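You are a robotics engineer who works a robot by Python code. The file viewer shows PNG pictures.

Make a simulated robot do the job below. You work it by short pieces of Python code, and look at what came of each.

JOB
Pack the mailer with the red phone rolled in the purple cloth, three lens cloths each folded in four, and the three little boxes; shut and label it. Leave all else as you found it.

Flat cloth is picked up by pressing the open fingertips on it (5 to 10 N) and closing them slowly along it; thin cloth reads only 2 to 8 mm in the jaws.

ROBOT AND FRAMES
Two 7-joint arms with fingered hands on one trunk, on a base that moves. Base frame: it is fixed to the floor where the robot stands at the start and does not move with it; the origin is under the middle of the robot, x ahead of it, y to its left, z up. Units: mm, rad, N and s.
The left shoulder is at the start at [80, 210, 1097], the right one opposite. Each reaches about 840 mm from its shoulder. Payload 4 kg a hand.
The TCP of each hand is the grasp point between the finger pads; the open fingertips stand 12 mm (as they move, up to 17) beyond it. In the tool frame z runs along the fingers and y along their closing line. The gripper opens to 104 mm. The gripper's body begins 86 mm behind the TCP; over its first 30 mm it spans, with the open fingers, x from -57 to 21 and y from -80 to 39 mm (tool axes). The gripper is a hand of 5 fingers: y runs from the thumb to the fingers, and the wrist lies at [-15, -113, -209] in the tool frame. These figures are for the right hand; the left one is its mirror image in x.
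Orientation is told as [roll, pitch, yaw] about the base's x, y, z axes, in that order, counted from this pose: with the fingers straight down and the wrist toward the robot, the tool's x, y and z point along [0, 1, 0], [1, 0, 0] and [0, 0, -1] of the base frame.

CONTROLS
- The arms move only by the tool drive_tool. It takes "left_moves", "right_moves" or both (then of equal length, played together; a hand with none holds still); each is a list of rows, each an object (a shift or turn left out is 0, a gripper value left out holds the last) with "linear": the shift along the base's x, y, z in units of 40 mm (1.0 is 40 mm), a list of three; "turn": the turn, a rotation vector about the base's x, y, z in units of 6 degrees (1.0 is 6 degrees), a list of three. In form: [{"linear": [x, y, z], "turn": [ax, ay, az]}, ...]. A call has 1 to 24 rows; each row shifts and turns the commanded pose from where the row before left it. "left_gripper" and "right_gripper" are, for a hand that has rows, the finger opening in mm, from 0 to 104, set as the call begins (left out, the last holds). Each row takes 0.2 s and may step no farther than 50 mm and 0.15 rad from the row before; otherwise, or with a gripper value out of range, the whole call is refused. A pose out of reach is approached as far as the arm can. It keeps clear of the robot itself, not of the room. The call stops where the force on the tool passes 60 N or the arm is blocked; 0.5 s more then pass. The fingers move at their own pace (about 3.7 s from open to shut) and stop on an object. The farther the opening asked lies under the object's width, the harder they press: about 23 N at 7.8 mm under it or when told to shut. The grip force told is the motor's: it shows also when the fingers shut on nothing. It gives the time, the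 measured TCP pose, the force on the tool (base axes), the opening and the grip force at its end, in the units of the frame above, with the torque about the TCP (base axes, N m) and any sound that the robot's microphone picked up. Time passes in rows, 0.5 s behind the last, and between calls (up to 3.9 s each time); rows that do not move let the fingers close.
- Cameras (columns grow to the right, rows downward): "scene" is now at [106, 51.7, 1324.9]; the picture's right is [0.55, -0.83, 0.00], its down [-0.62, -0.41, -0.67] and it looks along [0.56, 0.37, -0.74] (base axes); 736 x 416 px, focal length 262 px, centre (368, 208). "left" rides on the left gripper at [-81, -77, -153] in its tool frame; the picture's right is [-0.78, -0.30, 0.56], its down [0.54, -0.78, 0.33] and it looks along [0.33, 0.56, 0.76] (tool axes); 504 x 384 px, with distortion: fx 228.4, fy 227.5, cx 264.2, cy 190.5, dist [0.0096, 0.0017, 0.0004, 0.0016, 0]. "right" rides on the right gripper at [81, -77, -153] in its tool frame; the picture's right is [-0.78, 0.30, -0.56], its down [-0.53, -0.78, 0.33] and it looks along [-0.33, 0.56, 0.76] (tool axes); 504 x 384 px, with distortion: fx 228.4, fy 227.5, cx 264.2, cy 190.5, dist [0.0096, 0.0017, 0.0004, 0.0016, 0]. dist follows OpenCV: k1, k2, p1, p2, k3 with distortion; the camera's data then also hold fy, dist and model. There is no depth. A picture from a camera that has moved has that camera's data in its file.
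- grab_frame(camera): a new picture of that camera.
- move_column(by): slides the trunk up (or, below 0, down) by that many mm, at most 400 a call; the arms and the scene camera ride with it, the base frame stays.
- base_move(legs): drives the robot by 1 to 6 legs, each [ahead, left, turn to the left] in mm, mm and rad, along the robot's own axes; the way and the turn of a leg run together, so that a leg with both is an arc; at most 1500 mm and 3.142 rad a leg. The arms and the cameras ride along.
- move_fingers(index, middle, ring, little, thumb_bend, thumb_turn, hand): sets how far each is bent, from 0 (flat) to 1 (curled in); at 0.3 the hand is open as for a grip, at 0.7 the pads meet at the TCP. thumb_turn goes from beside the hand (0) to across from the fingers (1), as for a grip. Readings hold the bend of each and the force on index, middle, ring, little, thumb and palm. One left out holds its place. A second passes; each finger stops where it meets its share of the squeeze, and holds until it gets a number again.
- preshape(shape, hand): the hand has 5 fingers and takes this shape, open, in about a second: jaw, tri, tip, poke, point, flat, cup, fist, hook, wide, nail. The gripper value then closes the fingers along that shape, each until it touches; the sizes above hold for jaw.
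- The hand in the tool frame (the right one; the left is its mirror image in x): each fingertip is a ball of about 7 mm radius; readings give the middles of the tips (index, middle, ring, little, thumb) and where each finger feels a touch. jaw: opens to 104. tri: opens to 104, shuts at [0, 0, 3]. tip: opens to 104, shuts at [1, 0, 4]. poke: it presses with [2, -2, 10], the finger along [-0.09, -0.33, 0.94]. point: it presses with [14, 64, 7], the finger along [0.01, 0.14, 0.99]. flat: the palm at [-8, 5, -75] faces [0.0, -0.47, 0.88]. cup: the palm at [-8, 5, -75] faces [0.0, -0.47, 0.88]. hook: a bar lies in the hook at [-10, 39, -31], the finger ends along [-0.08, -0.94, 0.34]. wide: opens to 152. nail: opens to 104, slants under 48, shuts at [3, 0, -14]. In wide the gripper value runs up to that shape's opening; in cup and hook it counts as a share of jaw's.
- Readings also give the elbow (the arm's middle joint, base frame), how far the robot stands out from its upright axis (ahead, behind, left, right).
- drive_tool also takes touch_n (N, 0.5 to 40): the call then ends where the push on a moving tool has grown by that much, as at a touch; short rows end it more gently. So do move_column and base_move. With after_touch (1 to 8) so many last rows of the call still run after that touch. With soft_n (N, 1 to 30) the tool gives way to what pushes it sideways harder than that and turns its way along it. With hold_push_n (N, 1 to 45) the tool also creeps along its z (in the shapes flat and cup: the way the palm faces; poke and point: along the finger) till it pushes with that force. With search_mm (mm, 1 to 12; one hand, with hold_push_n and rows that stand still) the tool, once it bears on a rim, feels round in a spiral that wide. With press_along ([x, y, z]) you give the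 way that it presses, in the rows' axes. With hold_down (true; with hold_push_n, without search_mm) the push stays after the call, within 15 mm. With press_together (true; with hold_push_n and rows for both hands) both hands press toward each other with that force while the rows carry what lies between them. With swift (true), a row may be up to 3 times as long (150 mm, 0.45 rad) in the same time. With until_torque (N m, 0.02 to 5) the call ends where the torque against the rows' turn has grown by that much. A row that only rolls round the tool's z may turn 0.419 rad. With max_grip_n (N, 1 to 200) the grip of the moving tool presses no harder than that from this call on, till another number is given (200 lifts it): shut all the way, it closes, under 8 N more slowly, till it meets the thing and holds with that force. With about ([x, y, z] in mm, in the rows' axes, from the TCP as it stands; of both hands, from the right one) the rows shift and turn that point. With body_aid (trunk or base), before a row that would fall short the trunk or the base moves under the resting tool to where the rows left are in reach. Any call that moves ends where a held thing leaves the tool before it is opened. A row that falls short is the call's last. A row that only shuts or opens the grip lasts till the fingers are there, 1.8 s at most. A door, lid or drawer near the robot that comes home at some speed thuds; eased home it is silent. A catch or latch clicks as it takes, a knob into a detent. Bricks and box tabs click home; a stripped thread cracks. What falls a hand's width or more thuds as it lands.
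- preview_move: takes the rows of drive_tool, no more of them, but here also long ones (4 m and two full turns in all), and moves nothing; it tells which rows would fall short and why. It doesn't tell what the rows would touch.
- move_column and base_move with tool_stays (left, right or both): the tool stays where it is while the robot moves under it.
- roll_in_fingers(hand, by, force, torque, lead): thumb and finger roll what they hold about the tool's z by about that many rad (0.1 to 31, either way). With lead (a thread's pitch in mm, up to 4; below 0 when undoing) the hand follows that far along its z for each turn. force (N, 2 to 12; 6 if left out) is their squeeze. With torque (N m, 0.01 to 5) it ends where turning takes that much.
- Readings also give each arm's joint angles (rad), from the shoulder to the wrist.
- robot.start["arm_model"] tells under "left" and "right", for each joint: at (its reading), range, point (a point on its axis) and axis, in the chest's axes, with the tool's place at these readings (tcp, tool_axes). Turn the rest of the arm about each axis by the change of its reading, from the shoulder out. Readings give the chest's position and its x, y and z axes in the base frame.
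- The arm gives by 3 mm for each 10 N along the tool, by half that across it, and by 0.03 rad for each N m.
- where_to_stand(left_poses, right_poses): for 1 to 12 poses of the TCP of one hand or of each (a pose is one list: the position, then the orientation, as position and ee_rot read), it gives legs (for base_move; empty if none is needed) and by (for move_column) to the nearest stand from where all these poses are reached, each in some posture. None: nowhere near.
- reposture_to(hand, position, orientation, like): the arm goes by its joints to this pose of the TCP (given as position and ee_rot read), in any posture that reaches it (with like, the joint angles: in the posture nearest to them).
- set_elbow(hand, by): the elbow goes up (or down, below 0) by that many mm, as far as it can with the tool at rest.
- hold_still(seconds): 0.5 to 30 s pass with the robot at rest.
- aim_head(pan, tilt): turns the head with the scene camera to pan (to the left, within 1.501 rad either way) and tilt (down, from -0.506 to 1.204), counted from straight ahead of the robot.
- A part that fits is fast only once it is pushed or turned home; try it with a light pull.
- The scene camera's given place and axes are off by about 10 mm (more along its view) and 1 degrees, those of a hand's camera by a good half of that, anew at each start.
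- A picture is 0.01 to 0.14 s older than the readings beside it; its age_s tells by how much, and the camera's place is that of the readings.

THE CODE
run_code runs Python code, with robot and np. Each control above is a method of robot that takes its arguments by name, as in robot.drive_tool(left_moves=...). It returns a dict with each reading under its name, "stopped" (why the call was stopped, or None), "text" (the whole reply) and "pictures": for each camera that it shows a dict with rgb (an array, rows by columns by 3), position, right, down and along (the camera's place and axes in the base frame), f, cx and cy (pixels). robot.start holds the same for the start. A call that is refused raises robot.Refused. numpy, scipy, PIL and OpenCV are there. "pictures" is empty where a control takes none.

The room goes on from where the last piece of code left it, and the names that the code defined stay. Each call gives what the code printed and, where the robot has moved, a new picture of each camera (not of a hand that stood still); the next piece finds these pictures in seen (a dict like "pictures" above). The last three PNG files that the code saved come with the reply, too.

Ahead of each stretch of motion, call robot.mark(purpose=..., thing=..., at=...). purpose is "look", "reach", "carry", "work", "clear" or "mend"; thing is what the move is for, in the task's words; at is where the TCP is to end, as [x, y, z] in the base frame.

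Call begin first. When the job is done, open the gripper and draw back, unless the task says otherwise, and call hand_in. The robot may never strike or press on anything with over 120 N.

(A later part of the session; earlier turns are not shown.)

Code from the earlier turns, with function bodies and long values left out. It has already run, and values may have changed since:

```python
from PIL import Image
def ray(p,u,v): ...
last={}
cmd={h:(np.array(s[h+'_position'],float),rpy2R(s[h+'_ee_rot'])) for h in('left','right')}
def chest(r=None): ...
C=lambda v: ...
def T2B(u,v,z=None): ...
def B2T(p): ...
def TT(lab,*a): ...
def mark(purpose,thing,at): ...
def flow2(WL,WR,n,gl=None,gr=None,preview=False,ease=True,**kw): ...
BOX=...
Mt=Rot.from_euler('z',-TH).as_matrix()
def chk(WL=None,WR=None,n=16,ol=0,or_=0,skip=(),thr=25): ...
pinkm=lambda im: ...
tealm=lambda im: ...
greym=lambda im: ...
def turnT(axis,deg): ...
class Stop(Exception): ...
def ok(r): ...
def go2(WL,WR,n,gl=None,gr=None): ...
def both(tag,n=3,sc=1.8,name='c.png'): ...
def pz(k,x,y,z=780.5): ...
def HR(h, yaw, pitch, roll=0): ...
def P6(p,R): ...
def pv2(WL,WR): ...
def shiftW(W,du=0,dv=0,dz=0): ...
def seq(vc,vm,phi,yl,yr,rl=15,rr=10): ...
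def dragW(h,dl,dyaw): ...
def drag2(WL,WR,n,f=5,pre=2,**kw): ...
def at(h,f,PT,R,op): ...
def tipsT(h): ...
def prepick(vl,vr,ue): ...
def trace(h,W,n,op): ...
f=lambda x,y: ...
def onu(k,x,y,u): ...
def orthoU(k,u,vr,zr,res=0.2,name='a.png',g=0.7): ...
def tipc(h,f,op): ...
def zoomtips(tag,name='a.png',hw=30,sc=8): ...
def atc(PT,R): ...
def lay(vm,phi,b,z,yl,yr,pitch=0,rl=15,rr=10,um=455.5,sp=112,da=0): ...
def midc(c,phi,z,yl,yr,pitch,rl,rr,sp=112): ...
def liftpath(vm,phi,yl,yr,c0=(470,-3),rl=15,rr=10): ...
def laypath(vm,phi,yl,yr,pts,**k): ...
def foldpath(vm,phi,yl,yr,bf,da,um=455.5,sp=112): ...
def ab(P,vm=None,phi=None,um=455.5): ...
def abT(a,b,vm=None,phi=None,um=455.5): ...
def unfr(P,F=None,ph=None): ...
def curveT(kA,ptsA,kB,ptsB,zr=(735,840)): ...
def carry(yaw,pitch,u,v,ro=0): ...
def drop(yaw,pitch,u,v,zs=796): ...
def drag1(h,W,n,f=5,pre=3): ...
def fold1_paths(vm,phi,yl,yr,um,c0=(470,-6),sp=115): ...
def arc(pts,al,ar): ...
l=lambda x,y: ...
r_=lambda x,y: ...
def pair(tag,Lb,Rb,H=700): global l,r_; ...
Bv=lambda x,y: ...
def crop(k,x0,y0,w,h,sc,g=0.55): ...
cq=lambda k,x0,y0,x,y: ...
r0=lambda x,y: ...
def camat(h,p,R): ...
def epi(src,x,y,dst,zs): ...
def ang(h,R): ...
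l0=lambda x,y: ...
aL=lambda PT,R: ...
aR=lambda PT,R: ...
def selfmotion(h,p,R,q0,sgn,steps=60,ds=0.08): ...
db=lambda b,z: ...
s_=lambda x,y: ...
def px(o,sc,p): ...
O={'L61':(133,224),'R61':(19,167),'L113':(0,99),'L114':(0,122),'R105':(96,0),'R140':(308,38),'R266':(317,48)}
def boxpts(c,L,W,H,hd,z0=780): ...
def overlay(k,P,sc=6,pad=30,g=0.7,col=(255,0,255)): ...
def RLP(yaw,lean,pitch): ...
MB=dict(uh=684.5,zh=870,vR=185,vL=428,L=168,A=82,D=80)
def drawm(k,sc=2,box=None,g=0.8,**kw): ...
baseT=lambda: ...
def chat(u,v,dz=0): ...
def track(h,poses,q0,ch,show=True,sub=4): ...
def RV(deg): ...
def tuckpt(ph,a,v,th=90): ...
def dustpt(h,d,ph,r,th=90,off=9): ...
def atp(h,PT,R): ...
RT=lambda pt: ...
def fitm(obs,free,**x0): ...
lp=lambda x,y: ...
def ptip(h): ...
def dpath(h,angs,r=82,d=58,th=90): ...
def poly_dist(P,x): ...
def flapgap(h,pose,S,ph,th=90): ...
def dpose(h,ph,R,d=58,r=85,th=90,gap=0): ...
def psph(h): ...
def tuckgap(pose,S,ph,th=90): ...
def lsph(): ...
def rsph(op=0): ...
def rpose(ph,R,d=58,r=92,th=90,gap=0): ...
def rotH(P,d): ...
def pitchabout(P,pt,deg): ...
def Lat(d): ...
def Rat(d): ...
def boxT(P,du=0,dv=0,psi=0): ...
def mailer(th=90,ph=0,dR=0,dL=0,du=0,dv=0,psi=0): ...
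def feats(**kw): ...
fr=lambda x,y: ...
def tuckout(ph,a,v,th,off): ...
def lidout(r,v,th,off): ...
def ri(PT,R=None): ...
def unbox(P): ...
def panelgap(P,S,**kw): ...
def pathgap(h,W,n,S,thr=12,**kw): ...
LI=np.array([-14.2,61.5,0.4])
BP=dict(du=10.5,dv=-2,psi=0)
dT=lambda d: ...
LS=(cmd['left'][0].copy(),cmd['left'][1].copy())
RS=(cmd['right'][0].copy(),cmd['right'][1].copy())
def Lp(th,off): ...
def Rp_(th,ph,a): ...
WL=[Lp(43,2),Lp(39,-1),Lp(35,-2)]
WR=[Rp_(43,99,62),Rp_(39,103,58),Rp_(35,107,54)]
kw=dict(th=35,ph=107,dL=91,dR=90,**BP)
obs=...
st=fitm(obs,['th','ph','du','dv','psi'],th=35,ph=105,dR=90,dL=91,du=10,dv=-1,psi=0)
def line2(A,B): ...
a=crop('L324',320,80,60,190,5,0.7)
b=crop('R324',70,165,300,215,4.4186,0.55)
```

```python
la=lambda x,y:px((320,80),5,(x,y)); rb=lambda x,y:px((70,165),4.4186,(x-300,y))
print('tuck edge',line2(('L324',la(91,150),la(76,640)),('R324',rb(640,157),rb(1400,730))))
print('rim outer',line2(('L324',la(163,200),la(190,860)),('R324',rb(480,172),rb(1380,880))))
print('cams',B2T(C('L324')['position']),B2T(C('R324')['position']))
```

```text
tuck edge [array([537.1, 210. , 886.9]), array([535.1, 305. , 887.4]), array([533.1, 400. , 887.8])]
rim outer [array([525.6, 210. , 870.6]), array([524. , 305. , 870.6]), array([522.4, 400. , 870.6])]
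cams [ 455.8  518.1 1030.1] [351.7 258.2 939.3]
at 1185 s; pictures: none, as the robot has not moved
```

```python
BP=dict(du=13,dv=-3,psi=1.0)
LS=(cmd['left'][0].copy(),cmd['left'][1].copy()); RS=(cmd['right'][0].copy(),cmd['right'][1].copy())
def Lp(th,off=0): return (LS[0]+dT(lidout(127,374,th,7+off)-lidout(127,374,33.2,7)),LS[1])
WL=[Lp(29),Lp(25),Lp(21.6)]; WR=[(RS[0]+dT(d),RS[1]) for d in ((-3,0,-12),(-5.2,0,-23.5),(-6.6,0,-33))]
if flow2(WL,WR,5,preview=True):
    r=flow2(WL,WR,5); print(tipsT('left'),last['left_touch'],tipsT('right'),last['right_touch'])
both(325)
kw=dict(th=21.6,ph=107,dL=91,dR=90,**BP)
Image.fromarray(np.hstack([drawm('L325',3.5,(200,30,460,330),**kw),drawm('S325',6,(305,155,455,330),**kw)])).save('a.png')
```

```text
max step 9 mm 0.000 rad: every row is in reach
t 1186.4 stopped: None
left pos [517.4, 490.8, 895.8] rot [-0.003, -0.393, -1.07] F [2.2, 1.1, 2.4] T [-0.14, -0.15, 0.02] open 88.6 grip 1.4 ff [3.3, 0.1, 0.1, 0.1, 0.0, 0.0] elb [144.0, 634.0, 1012.0]
right pos [492.5, 340.4, 891.8] rot [0.004, -1.012, 0.667] F [-3.4, -2.5, 0.6] T [-0.47, 0.03, 0.34] open 0.0 grip 3.3 ff [0.1, 0.0, 0.0, 0.0, 0.1, 0.1] elb [71.0, 72.0, 1045.0]
  > left joints allow a turn about the tool's z of: [0.524, -2.793]
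  > right joints allow a turn about the tool's z of: [0.873, -2.793]
   left T: [568.1 431.1 895.8] q [-1.428, -0.363, 1.456, 1.67, 1.351, -1.269, -1.318]
   right T: [526.9 284.3 891.8] q [-0.131, -0.546, -0.157, 1.564, -0.49, 0.674, 0.339]
(array([580.2, 370.6, 923.4]), array([556.8, 460.7, 879.2])) [[-13.6, 64.0, 2.2], None, None, None, None] (array([528.7, 288.9, 891.2]), array([526.3, 281.2, 881.9])) [None, None, None, None, [-4.6, -7.1, 5.7]]
at 1186 s; pictures: scene, right, left, c.png, a.png
```

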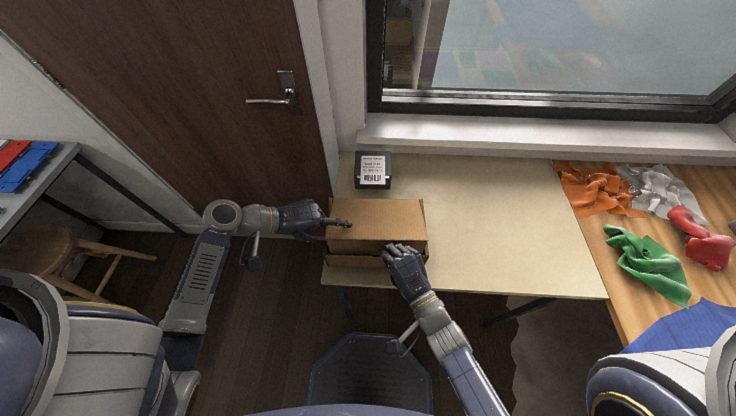

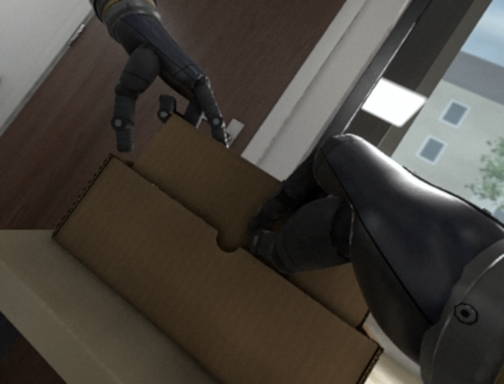

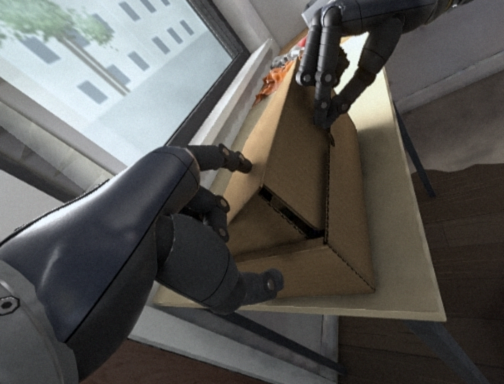

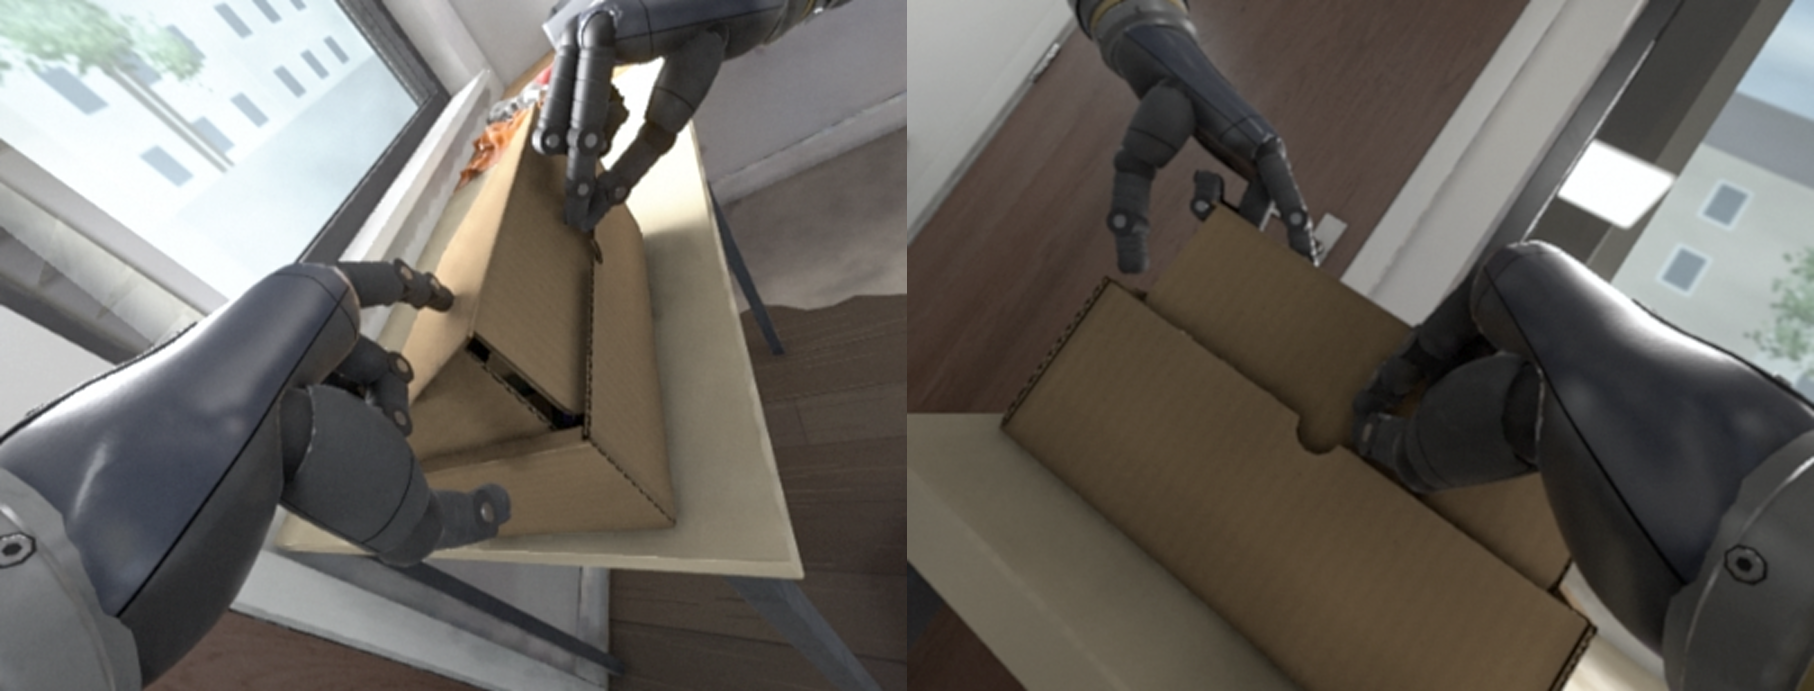

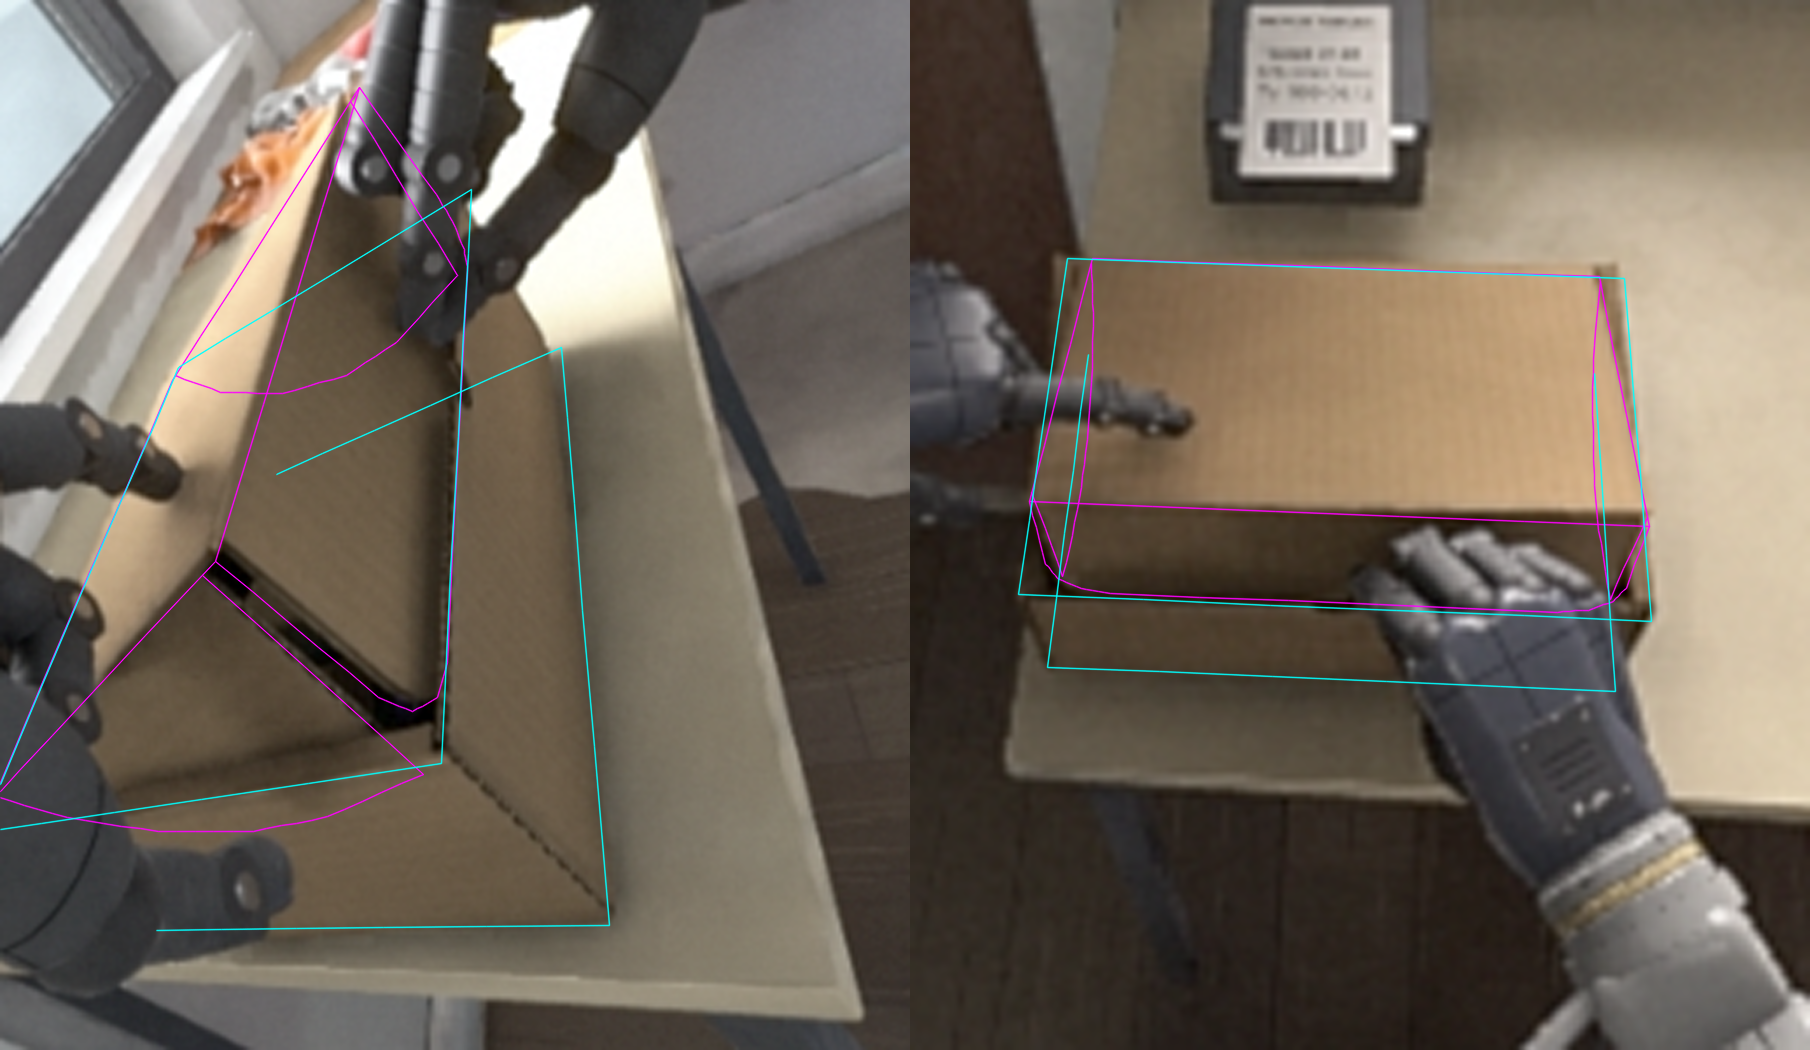

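```python
mark('work','mailer lid',Lp(0,-3)[0])
cur=cmd['right']
WL=[Lp(19),Lp(12,-1),Lp(5,-2),Lp(0,-3)]; WR=[(cur[0]+dT((-14,-3,4)),cur[1]),(cur[0]+dT((-28,-22,16)),cur[1]),(cur[0]+dT((-32,-55,30)),HR('right',40,56,0))]
print(B2T(WL[-1][0]+WL[-1][1]@LI))
if flow2(WL,WR,8,preview=True):
    r=flow2(WL,WR,8); print(tipsT('left'),last['left_touch'], r['text'].split('\n')[:3])
both(326)
kw=dict(th=0,ph=90,dL=91,dR=90,du=14,dv=-2,psi=2.2)
Image.fromarray(np.hstack([drawm('L326',3.5,(170,30,430,330),**kw),drawm('S326',6,(305,155,455,330),**kw)])).save('a.png')
```

```text
[563.9 372.5 868.4]
max step 14 mm 0.040 rad: every row is in reach
t 1188.5 stopped: None
left pos [506.0, 489.4, 846.2] rot [-0.003, -0.393, -1.073] F [3.0, 1.4, 3.4] T [-0.2, 0.17, -0.16] open 88.6 grip 1.1 ff [2.7, 0.0, 0.0, 0.0, 0.1, 0.0] elb [133.0, 622.0, 1010.0]
right pos [468.6, 283.3, 922.7] rot [0.0, -0.983, 0.806] F [-0.6, 0.2, 2.0] T [-0.45, 0.19, 0.05] open 0.0 grip 3.0 ff [0.0, 0.1, 0.0, 0.1, 0.0, 0.0] elb [60.0, 8.0, 1074.0]
  > left joints allow a turn about the tool's z of: [0.524, -3.142]
  > right joints allow a turn about the tool's z of: [1.222, -3.142]
   left T: [556.6 430.9 846.2] q [-1.283, -0.333, 1.297, 1.552, 1.365, -1.216, -1.482]
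   right T: [496.9 230.2 922.7] q [-0.454, -0.7, 0.197, 1.744, -0.593, 0.724, 0.628]
(array([567.6, 368.5, 873.4]), array([545.4, 460.6, 829.6])) [[-12.8, 65.1, 3.6], None, None, None, None] ['clock: 1188.5', 'left_position: [506.0, 489.4, 846.2]', 'left_ee_rot: [-0.003, -0.393, -1.073]']
at 1189 s; pictures: scene, right, left, c.png, a.png
```

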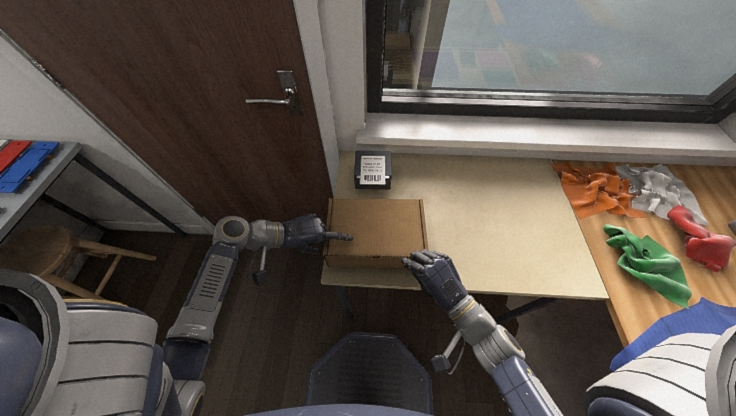

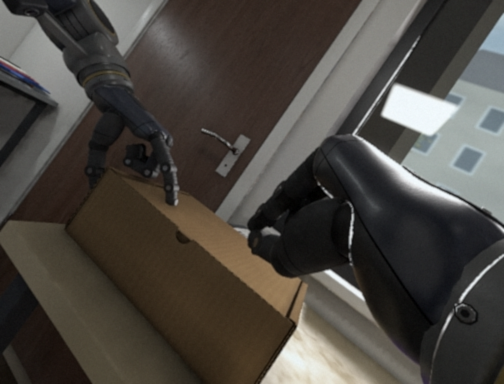

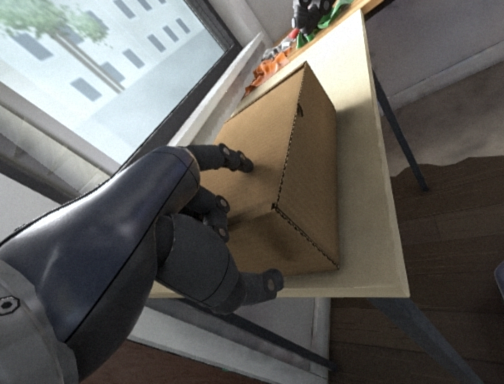

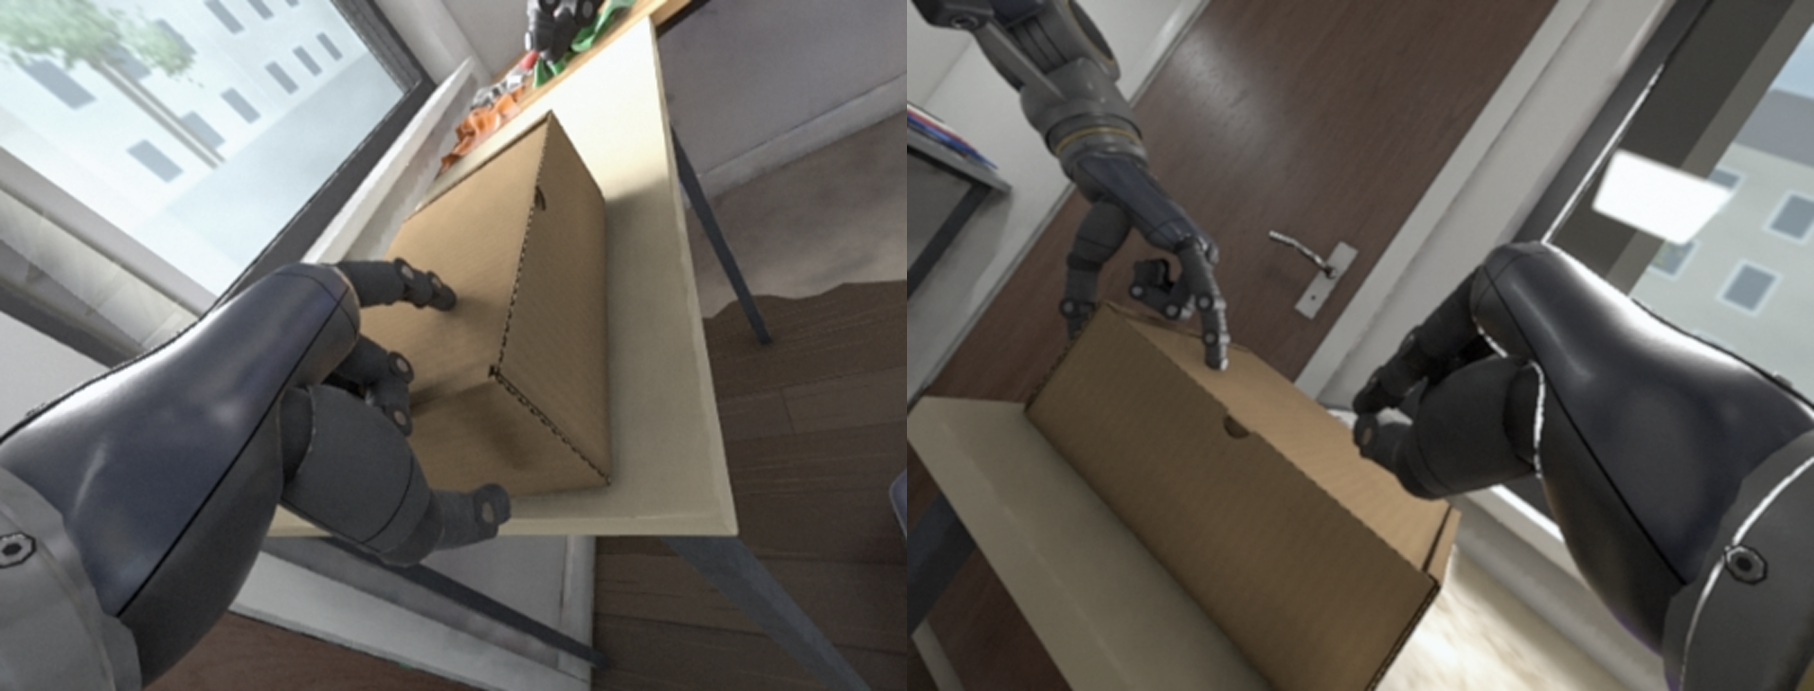

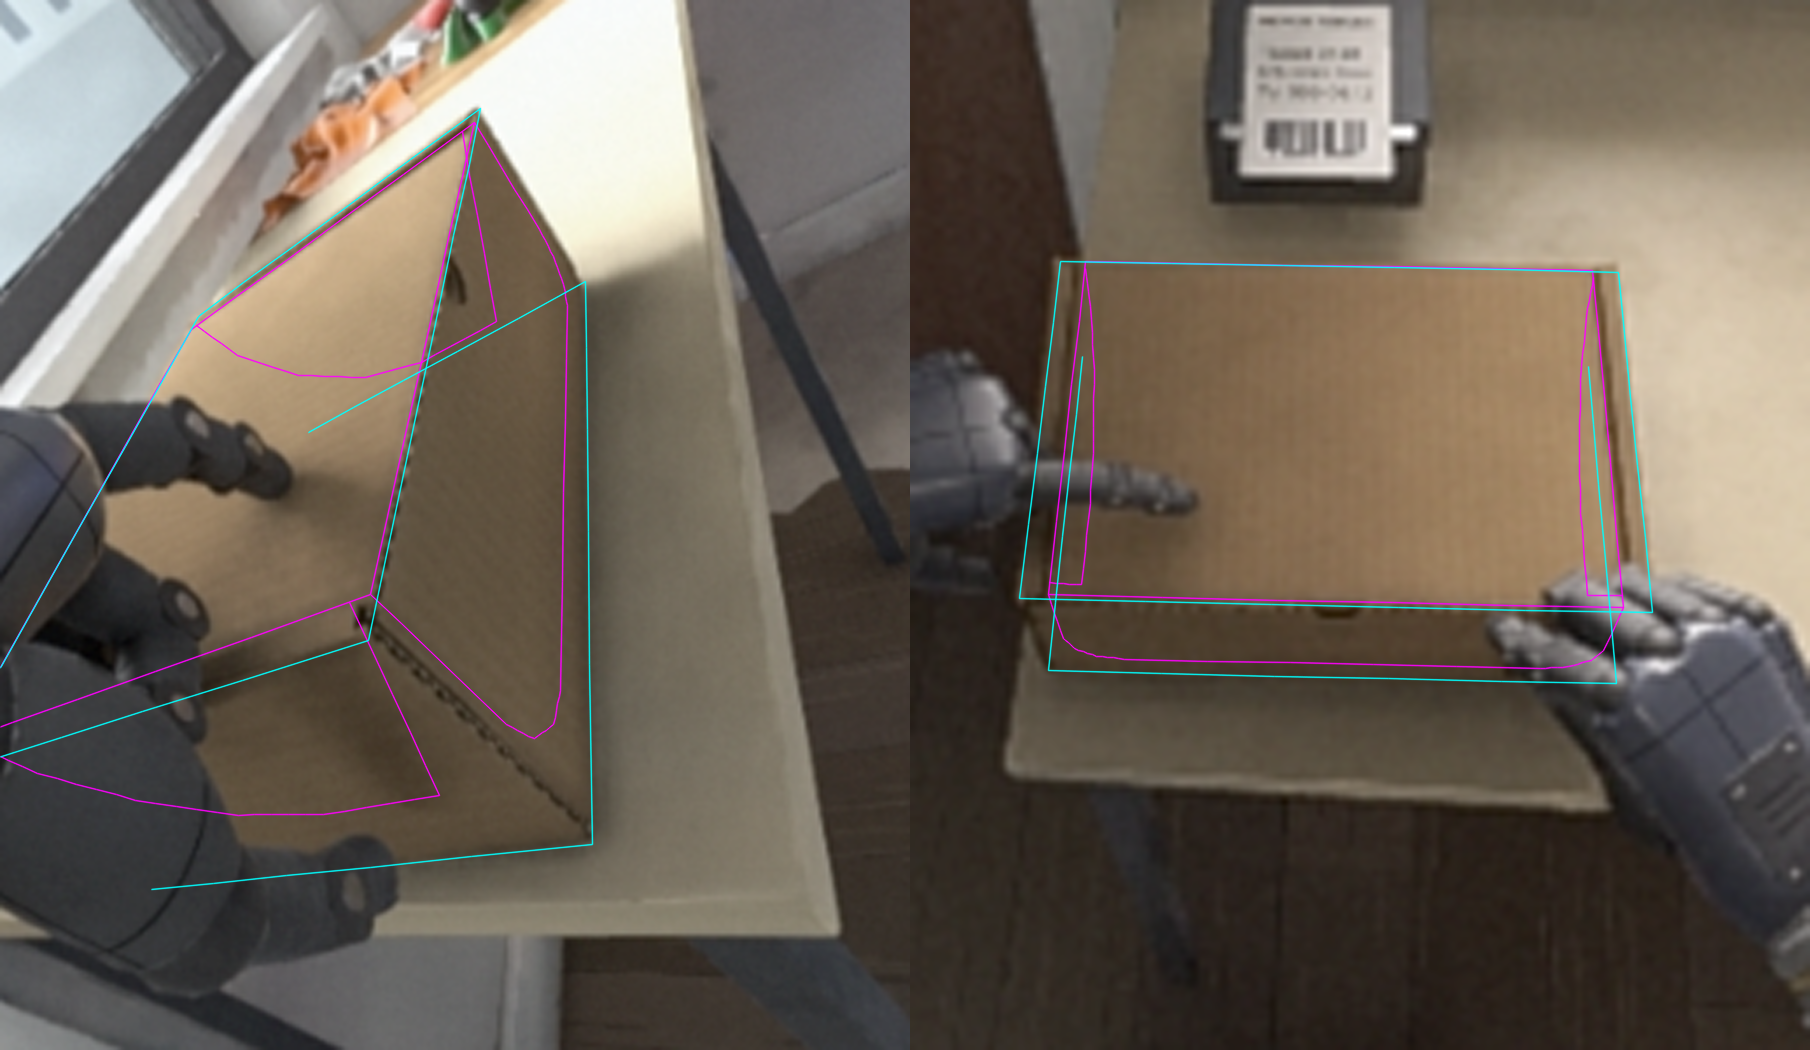

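```python
a=crop('S326',345,143,60,55,14,0.9); b=crop('R297',280,62,130,110,7,0.7)
Image.fromarray(np.hstack([a,b])).save('a.png')
Image.fromarray(np.hstack([crop('L311',275,190,80,75,10,0.7),crop('L306',280,180,90,75,10,0.7)])).save('b.png')
```

```text
at 1189 s; pictures: a.png, b.png
```

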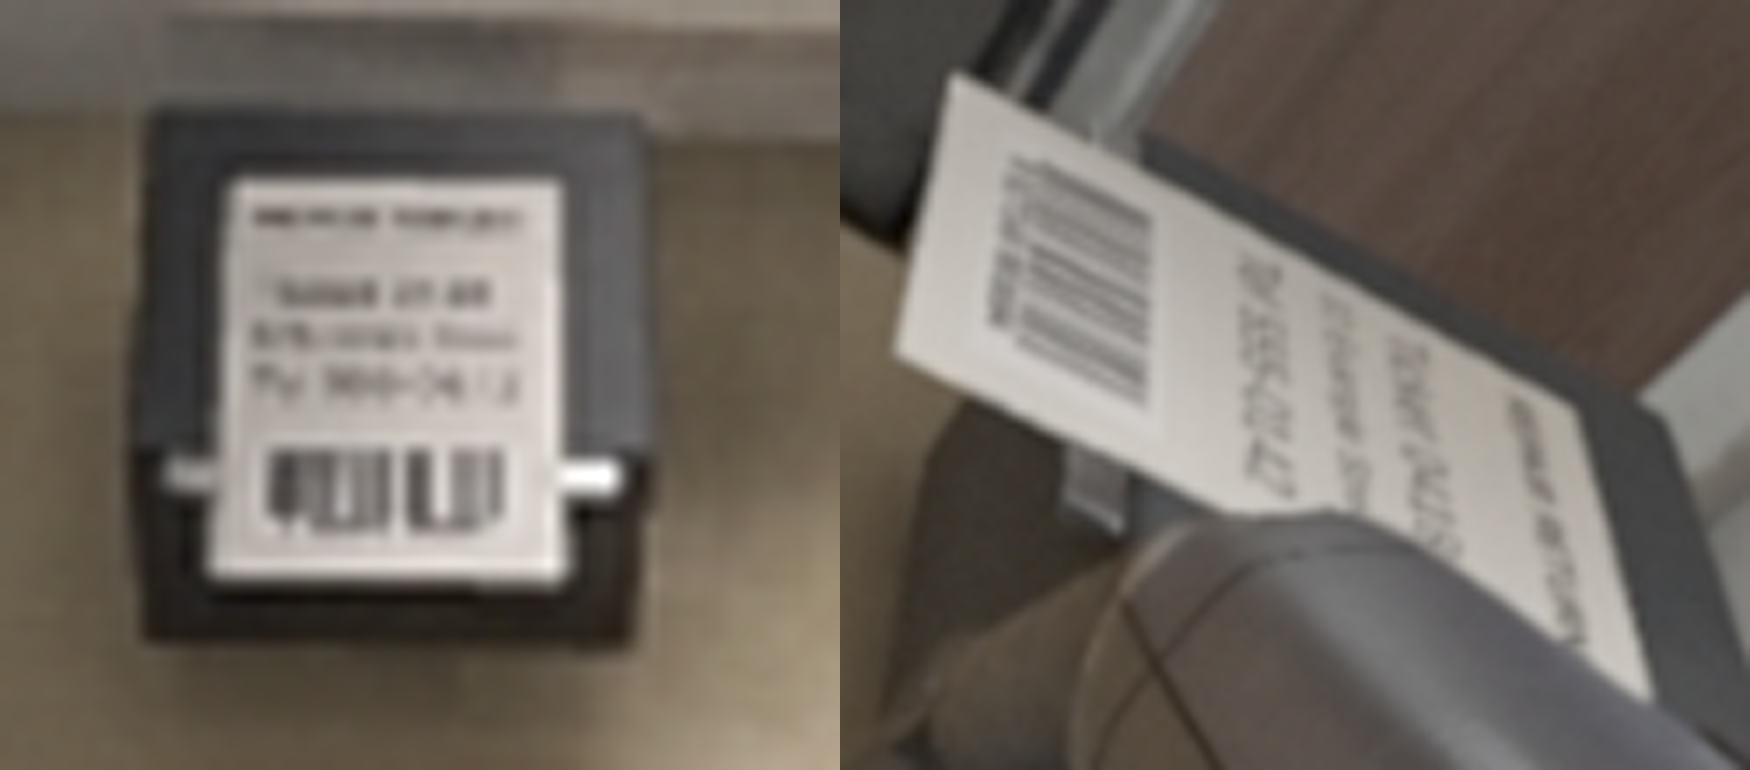

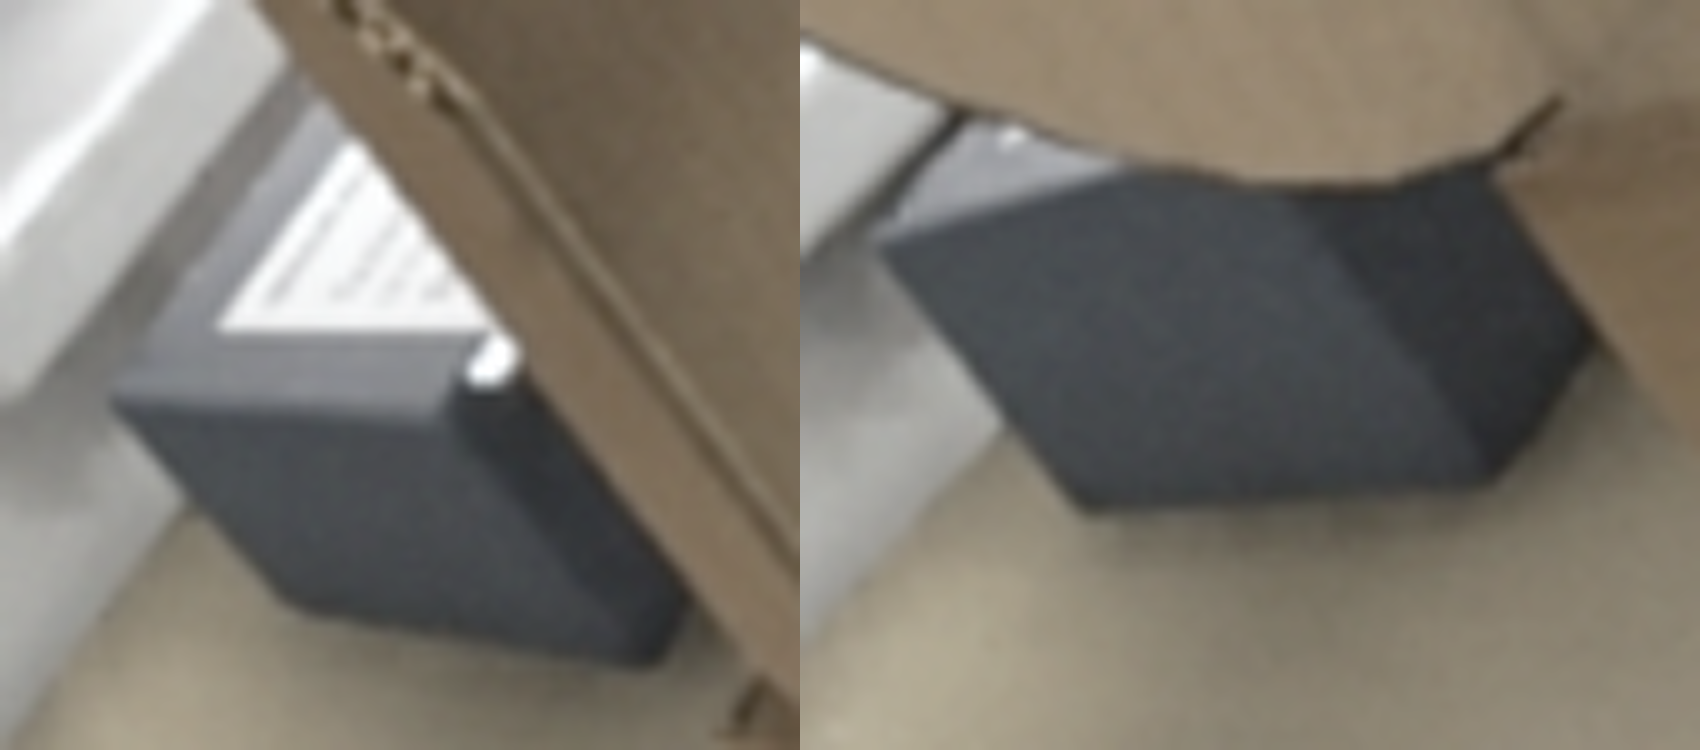

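```python
sa=lambda x,y:('S326',)+px((345,143),14,(x,y)); ra=lambda x,y:('R297',)+px((280,62),7,(x-840,y)); l1=lambda x,y:('L311',)+px((275,190),10,(x,y)); l2=lambda x,y:('L306',)+px((280,180),10,(x-800,y))
r6=lambda x,y:('R296',)+px((255,85),9,(x,y))
TT('nl',sa(208,580),ra(953,70),r6(212,130))
TT('nr',sa(568,585),ra(893,354),r6(116,465))
TT('fl',sa(228,178),ra(1575,412),l1(212,330))
TT('fr',sa(562,178),('R140',)+px(O['R140'],2.7,(382,260)),('L61',)+px(O['L61'],2.7,(233,178)))
TT('bar right front',sa(622,490),ra(1064,505),r6(288,632))
TT('bar left front',sa(163,490),l1(497,385))
TT('disp near-left bottom',sa(142,640),l1(660,668),l2(1492,487))
TT('disp far-left top',sa(148,110),l1(112,398),l2(880,245))
print([pz('S326',*sa(x,y)[1:],851) for x,y in ((208,580),(568,585),(562,178),(228,178),(142,452),(652,455))],pz('S326',*sa(635,645)[1:],780))
```

```text
nl [761.5 361.3 854.5] [0.8, 0.5, 0.3]
nr [764.7 282.8 854.6] [0.7, 0.6, 0.5]
fl [877.9 365.8 854.9] [0.2, 0.3, 0.5]
fr [876.8 287.9 857.4] [2.8, 1.1, 2.2]
bar right front [790.3 271.3 854.4] [0.5, 0.1, 0.5]
bar left front [785.9 373.3 853.3] [0.1, 0.1]
disp near-left bottom [795.2 381.5 780.7] [1.7, 1.7, 0.4]
disp far-left top [900.4 385.8 851.6] [1.7, 0.9, 1.1]
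[array([763.1, 361.5, 851. ]), array([766.5, 282.5, 851. ]), array([886.6, 287.4, 851. ]), array([881.9, 366.3, 851. ]), array([798. , 379.2, 851. ]), array([804.1, 264.7, 851. ])] [803.2 263.8 780. ]
at 1189 s; pictures: none, as the robot has not moved
```

```python
cp0,cR0=chest(); qL=last['left_joint angles']
PL=(773,349,854.6)
for b in ((169,297,0),(260,297,-60),(300,297,-60),(300,297,-120),(300,380,-80),(330,340,-80)):
    for yw,pt in ((-72,66),(-60,62)):
        R=HR('left',yw,pt,0)
        P=[cmd['left'],atc((640,480,940+b[2]),HR('left',-66,45,0)),atc((773,420,860),R),atc(PL,R),atc((700,345,930),R),atc((565,335,890),HR('left',yw,55,0))]
        P[0]=(P[0][0]+chat(*b)[0]-cp0,P[0][1])
        o=track('left',P,qL,chat(*b),show=False); print(b,yw,pt,[(x[0],float(x[1]),x[2]) for x in o[1:]],o[3][3],o[3][4])
```

```text
(169, 297, 0) -72 66 [(0, 0.09, 1), (515, 0.01, 5), (532, 0.01, 5), (304, 0.01, 1), (0, 0.49, 1)] [-1.9 -0.6  1.8  0.5  2.9 -1.4 -2.4] [ 275.  670. 1040.]
(169, 297, 0) -60 62 [(0, 0.09, 1), (408, 0.01, 5), (439, 0.01, 5), (192, 0.01, 1), (0, 0.76, 5)] [-1.9 -0.5  1.7  0.7  2.9 -1.1 -2.4] [ 272.  659. 1033.]
(260, 297, -60) -72 66 [(0, 0.52, 6), (241, 0.01, 1), (278, 0.01, 1), (0, 0.06, 1), (0, 0.64, 2)] [-1.9 -0.6  1.6  0.9  2.8 -1.3 -2.3] [367. 674. 983.]
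(260, 297, -60) -60 62 [(0, 0.52, 6), (100, 0.01, 1), (153, 0.01, 1), (0, 0.78, 1), (0, 0.54, 2)] [-1.9 -0.5  1.6  1.1  2.6 -1.  -2.2] [358. 644. 964.]
(300, 297, -60) -72 66 [(0, 0.5, 6), (137, 0.01, 1), (178, 0.01, 1), (0, 0.62, 6), (0, 0.54, 2)] [-1.9 -0.5  1.6  1.   2.6 -1.3 -2.2] [401. 656. 971.]
(300, 297, -60) -60 62 [(0, 0.5, 6), (0, 0.09, 1), (0, 0.05, 1), (0, 0.79, 5), (0, 0.44, 2)] [-1.8 -0.2  1.7  1.2  2.2 -1.1 -2.1] [378. 584. 941.]
(300, 297, -120) -72 66 [(0, 0.5, 6), (63, 0.01, 1), (111, 0.01, 1), (0, 0.6, 1), (0, 0.49, 2)] [-1.9 -0.5  1.6  1.2  2.5 -1.2 -2. ] [402. 659. 913.]
(300, 297, -120) -60 62 [(0, 0.5, 6), (0, 0.21, 1), (0, 0.19, 1), (0, 0.71, 4), (0, 0.37, 2)] [-1.7 -0.2  1.6  1.4  2.  -1.1 -1.8] [366. 574. 879.]
(300, 380, -80) -72 66 [(0, 0.7, 2), (0, 0.27, 6), (0, 0.52, 6), (0, 0.84, 6), (0, 0.59, 2)] [-0.6  0.3  0.9  1.   1.6 -1.5 -1.9] [427. 537. 920.]
(300, 380, -80) -60 62 [(0, 0.7, 2), (0, 0.7, 6), (0, 0.94, 6), (0, 0.82, 4), (0, 0.48, 2)] [-0.8  0.1  0.8  1.3  1.9 -1.1 -2. ] [370. 580. 911.]
(330, 340, -80) -72 66 [(0, 0.62, 2), (0, 0.15, 6), (0, 0.45, 6), (0, 0.78, 6), (0, 0.46, 2)] [-0.7  0.2  0.9  1.1  1.7 -1.6 -1.9] [430. 515. 914.]
(330, 340, -80) -60 62 [(0, 0.62, 2), (0, 0.62, 6), (0, 0.89, 6), (0, 0.74, 4), (0, 0.33, 2)] [-0.7 -0.1  0.7  1.4  1.9 -1.1 -1.9] [371. 569. 914.]
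at 1189 s; pictures: none, as the robot has not moved
```

```python
qRn=last['right_joint angles']; print(qRn)
PR_L=(774,295,854.6)
for b in ((300,130,0),(300,130,-60),(280,170,-60),(300,180,-60),(260,130,-80)):
    for yw,pt,ro in ((88,64,10),):
        R=HR('right',yw,pt,ro)
        P=[cmd['right'],atc((680,120,930),HR('right',65,58,5)),atc((774,240,858),R),atc(PR_L,R),atc((745,295,930),R),atc((565,277,915),HR('right',88,58,0)),atc((565,277,888),HR('right',88,50,0))]
        P[0]=(P[0][0]+chat(*b)[0]-cp0,P[0][1])
        o=track('right',P,qRn,chat(*b),show=False); print(b,yw,pt,[(x[0],float(x[1]),x[2]) for x in o[1:]],o[3][3],o[3][4],o[-1][3],o[-1][4])
    Pl=[(cmd['left'][0]+chat(*b)[0]-cp0,cmd['left'][1]),atp('left',(620,330,930),HR('left',-50,20,0)),atp('left',(640,320,876),HR('left',-50,15,0)),atp('left',(560,280,876),HR('left',-50,15,0))]
    o=track('left',Pl,qL,chat(*b),show=False); print('    L',[(x[0],float(x[1]),x[2]) for x in o[1:]],o[-1][3],o[-1][4],o[-1][5])
```

```text
[-0.454, -0.7, 0.197, 1.744, -0.593, 0.724, 0.628]
(300, 130, 0) 88 64 [(0, 0.8, 2), (48, 0.01, 4), (99, 0.01, 4), (0, 0.63, 6), (0, 0.94, 1), (0, 0.96, 1)] [-0.3  0.8  0.6  0.  -1.8  1.4  0.8] [ 573.  -14. 1070.] [-0.9 -0.2  0.3  1.5 -1.4  0.9  1.3] [ 332. -131.  999.]
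    L [(0, 0.5, 2), (0, 0.6, 2), (0, 0.37, 2)] [-0.2 -0.8  0.6  2.   1.4 -1.1 -1.6] [ 159.  376. 1090.] [ 439.  470. 1033.]
(300, 130, -60) 88 64 [(0, 0.72, 2), (0, 0.4, 6), (0, 0.46, 4), (0, 0.69, 6), (0, 0.9, 4), (0, 0.88, 4)] [-0.5  0.6  0.6  0.5 -1.7  1.4  1.2] [513.  10. 976.] [-0.9 -0.2  0.3  1.7 -1.5  0.9  1.5] [ 328. -135.  940.]
    L [(0, 0.49, 2), (0, 0.56, 2), (0, 0.35, 2)] [-0.2 -0.8  0.7  2.2  1.4 -1.3 -1.4] [ 154.  374. 1035.] [ 439.  470. 1033.]
(280, 170, -60) 88 64 [(0, 0.67, 1), (432, 0.01, 1), (492, 0.01, 1), (402, 0.01, 1), (0, 0.46, 1), (0, 0.7, 1)] [-1.9 -0.5  1.6  1.  -0.4  1.1  1. ] [ 385. -191.  973.] [-1.2 -0.2  0.6  1.7 -1.4  1.   1.5] [ 315. -116.  944.]
    L [(0, 0.44, 4), (0, 0.55, 4), (0, 0.35, 4)] [-0.3 -0.8  0.6  2.2  1.2 -1.1 -1.2] [ 140.  440. 1035.] [ 439.  470. 1033.]
(300, 180, -60) 88 64 [(0, 0.65, 2), (387, 0.01, 1), (448, 0.01, 1), (355, 0.01, 1), (0, 0.57, 1), (0, 0.73, 1)] [-1.9 -0.5  1.6  1.  -0.5  1.1  1.1] [ 403. -175.  969.] [-1.1 -0.3  0.6  1.7 -1.4  0.9  1.5] [ 323. -128.  953.]
    L [(0, 0.39, 4), (0, 0.49, 4), (0, 0.29, 2)] [-0.2 -0.9  0.5  2.2  1.2 -1.1 -1.3] [ 142.  428. 1051.] [ 439.  470. 1033.]
(260, 130, -80) 88 64 [(0, 0.56, 1), (490, 0.01, 1), (554, 0.01, 1), (479, 0.01, 1), (0, 0.3, 1), (0, 0.67, 1)] [-1.9 -0.6  1.6  1.1 -0.4  1.   1.1] [ 366. -235.  955.] [-1.2 -0.1  0.7  1.6 -1.6  1.   1.6] [ 314. -112.  913.]
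    L [(0, 0.53, 4), (0, 0.6, 2), (0, 0.38, 4)] [-0.4 -0.7  0.8  2.2  1.3 -1.2 -1.2] [145. 416. 994.] [ 439.  470. 1033.]
at 1189 s; pictures: none, as the robot has not moved
```

```python
cur=cmd['left']; 
WL=[(cur[0]+dT((0,4,45)),cur[1]),atp('left',(530,450,985),HR('left',-64,21,0)),atp('left',(480,560,1030),HR('left',-60,20,0))]
WR=[atc((510,235,945),HR('right',48,56,0)),atc((535,265,980),HR('right',58,57,3)),atc((550,290,998),HR('right',66,58,5))]
g=flow2(WL,WR,10,preview=True); chk(WL,WR,10,85,0,skip=tuple(BOX))
if g:
    mark('clear','mailer lid',WL[-1][0])
    r=flow2(WL,WR,10,gr=30)
both(327)
Image.fromarray(np.hstack([drawm('S327',6,(305,155,455,330),**kw),crop('S327',305,155,150,175,6,0.8)])).save('a.png')
```

```text
max step 36 mm 0.054 rad: every row is in reach
hand-hand min (141, 6, 0) row 1 | tcp dist [223, 216, 239, 271, 312, 341]
   left {}
   right {}
t 1191.2 stopped: None
left pos [392.9, 664.7, 1009.4] rot [0.0, -0.354, -0.942] F [-0.3, 0.4, 1.2] T [0.05, -0.09, -0.15] open 86.0 grip 0.1 ff [0.0, 0.0, 0.1, 0.0, 0.1, 0.0] elb [55.0, 676.0, 1064.0]
right pos [514.6, 346.3, 999.6] rot [0.166, -1.002, 1.117] F [-2.7, -0.1, 1.0] T [-0.52, 0.07, -0.26] open 30.8 grip 0.1 ff [0.0, 0.0, 0.1, 0.0, 0.0, 0.0] elb [197.0, -37.0, 1034.9]
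  > left joints allow a turn about the tool's z of: [1.745, -2.269]
  > right joints allow a turn about the tool's z of: [2.967, -0.698]
   left T: [ 463.5  617.6 1009.4] q [-1.019, -0.723, 1.709, 1.855, 1.763, -1.688, -1.288]
   right T: [549.5 287.7 999.6] q [-1.297, -0.513, 0.918, 1.758, -0.908, 0.775, 1.382]
at 1191 s; pictures: scene, right, left, c.png, a.png
```

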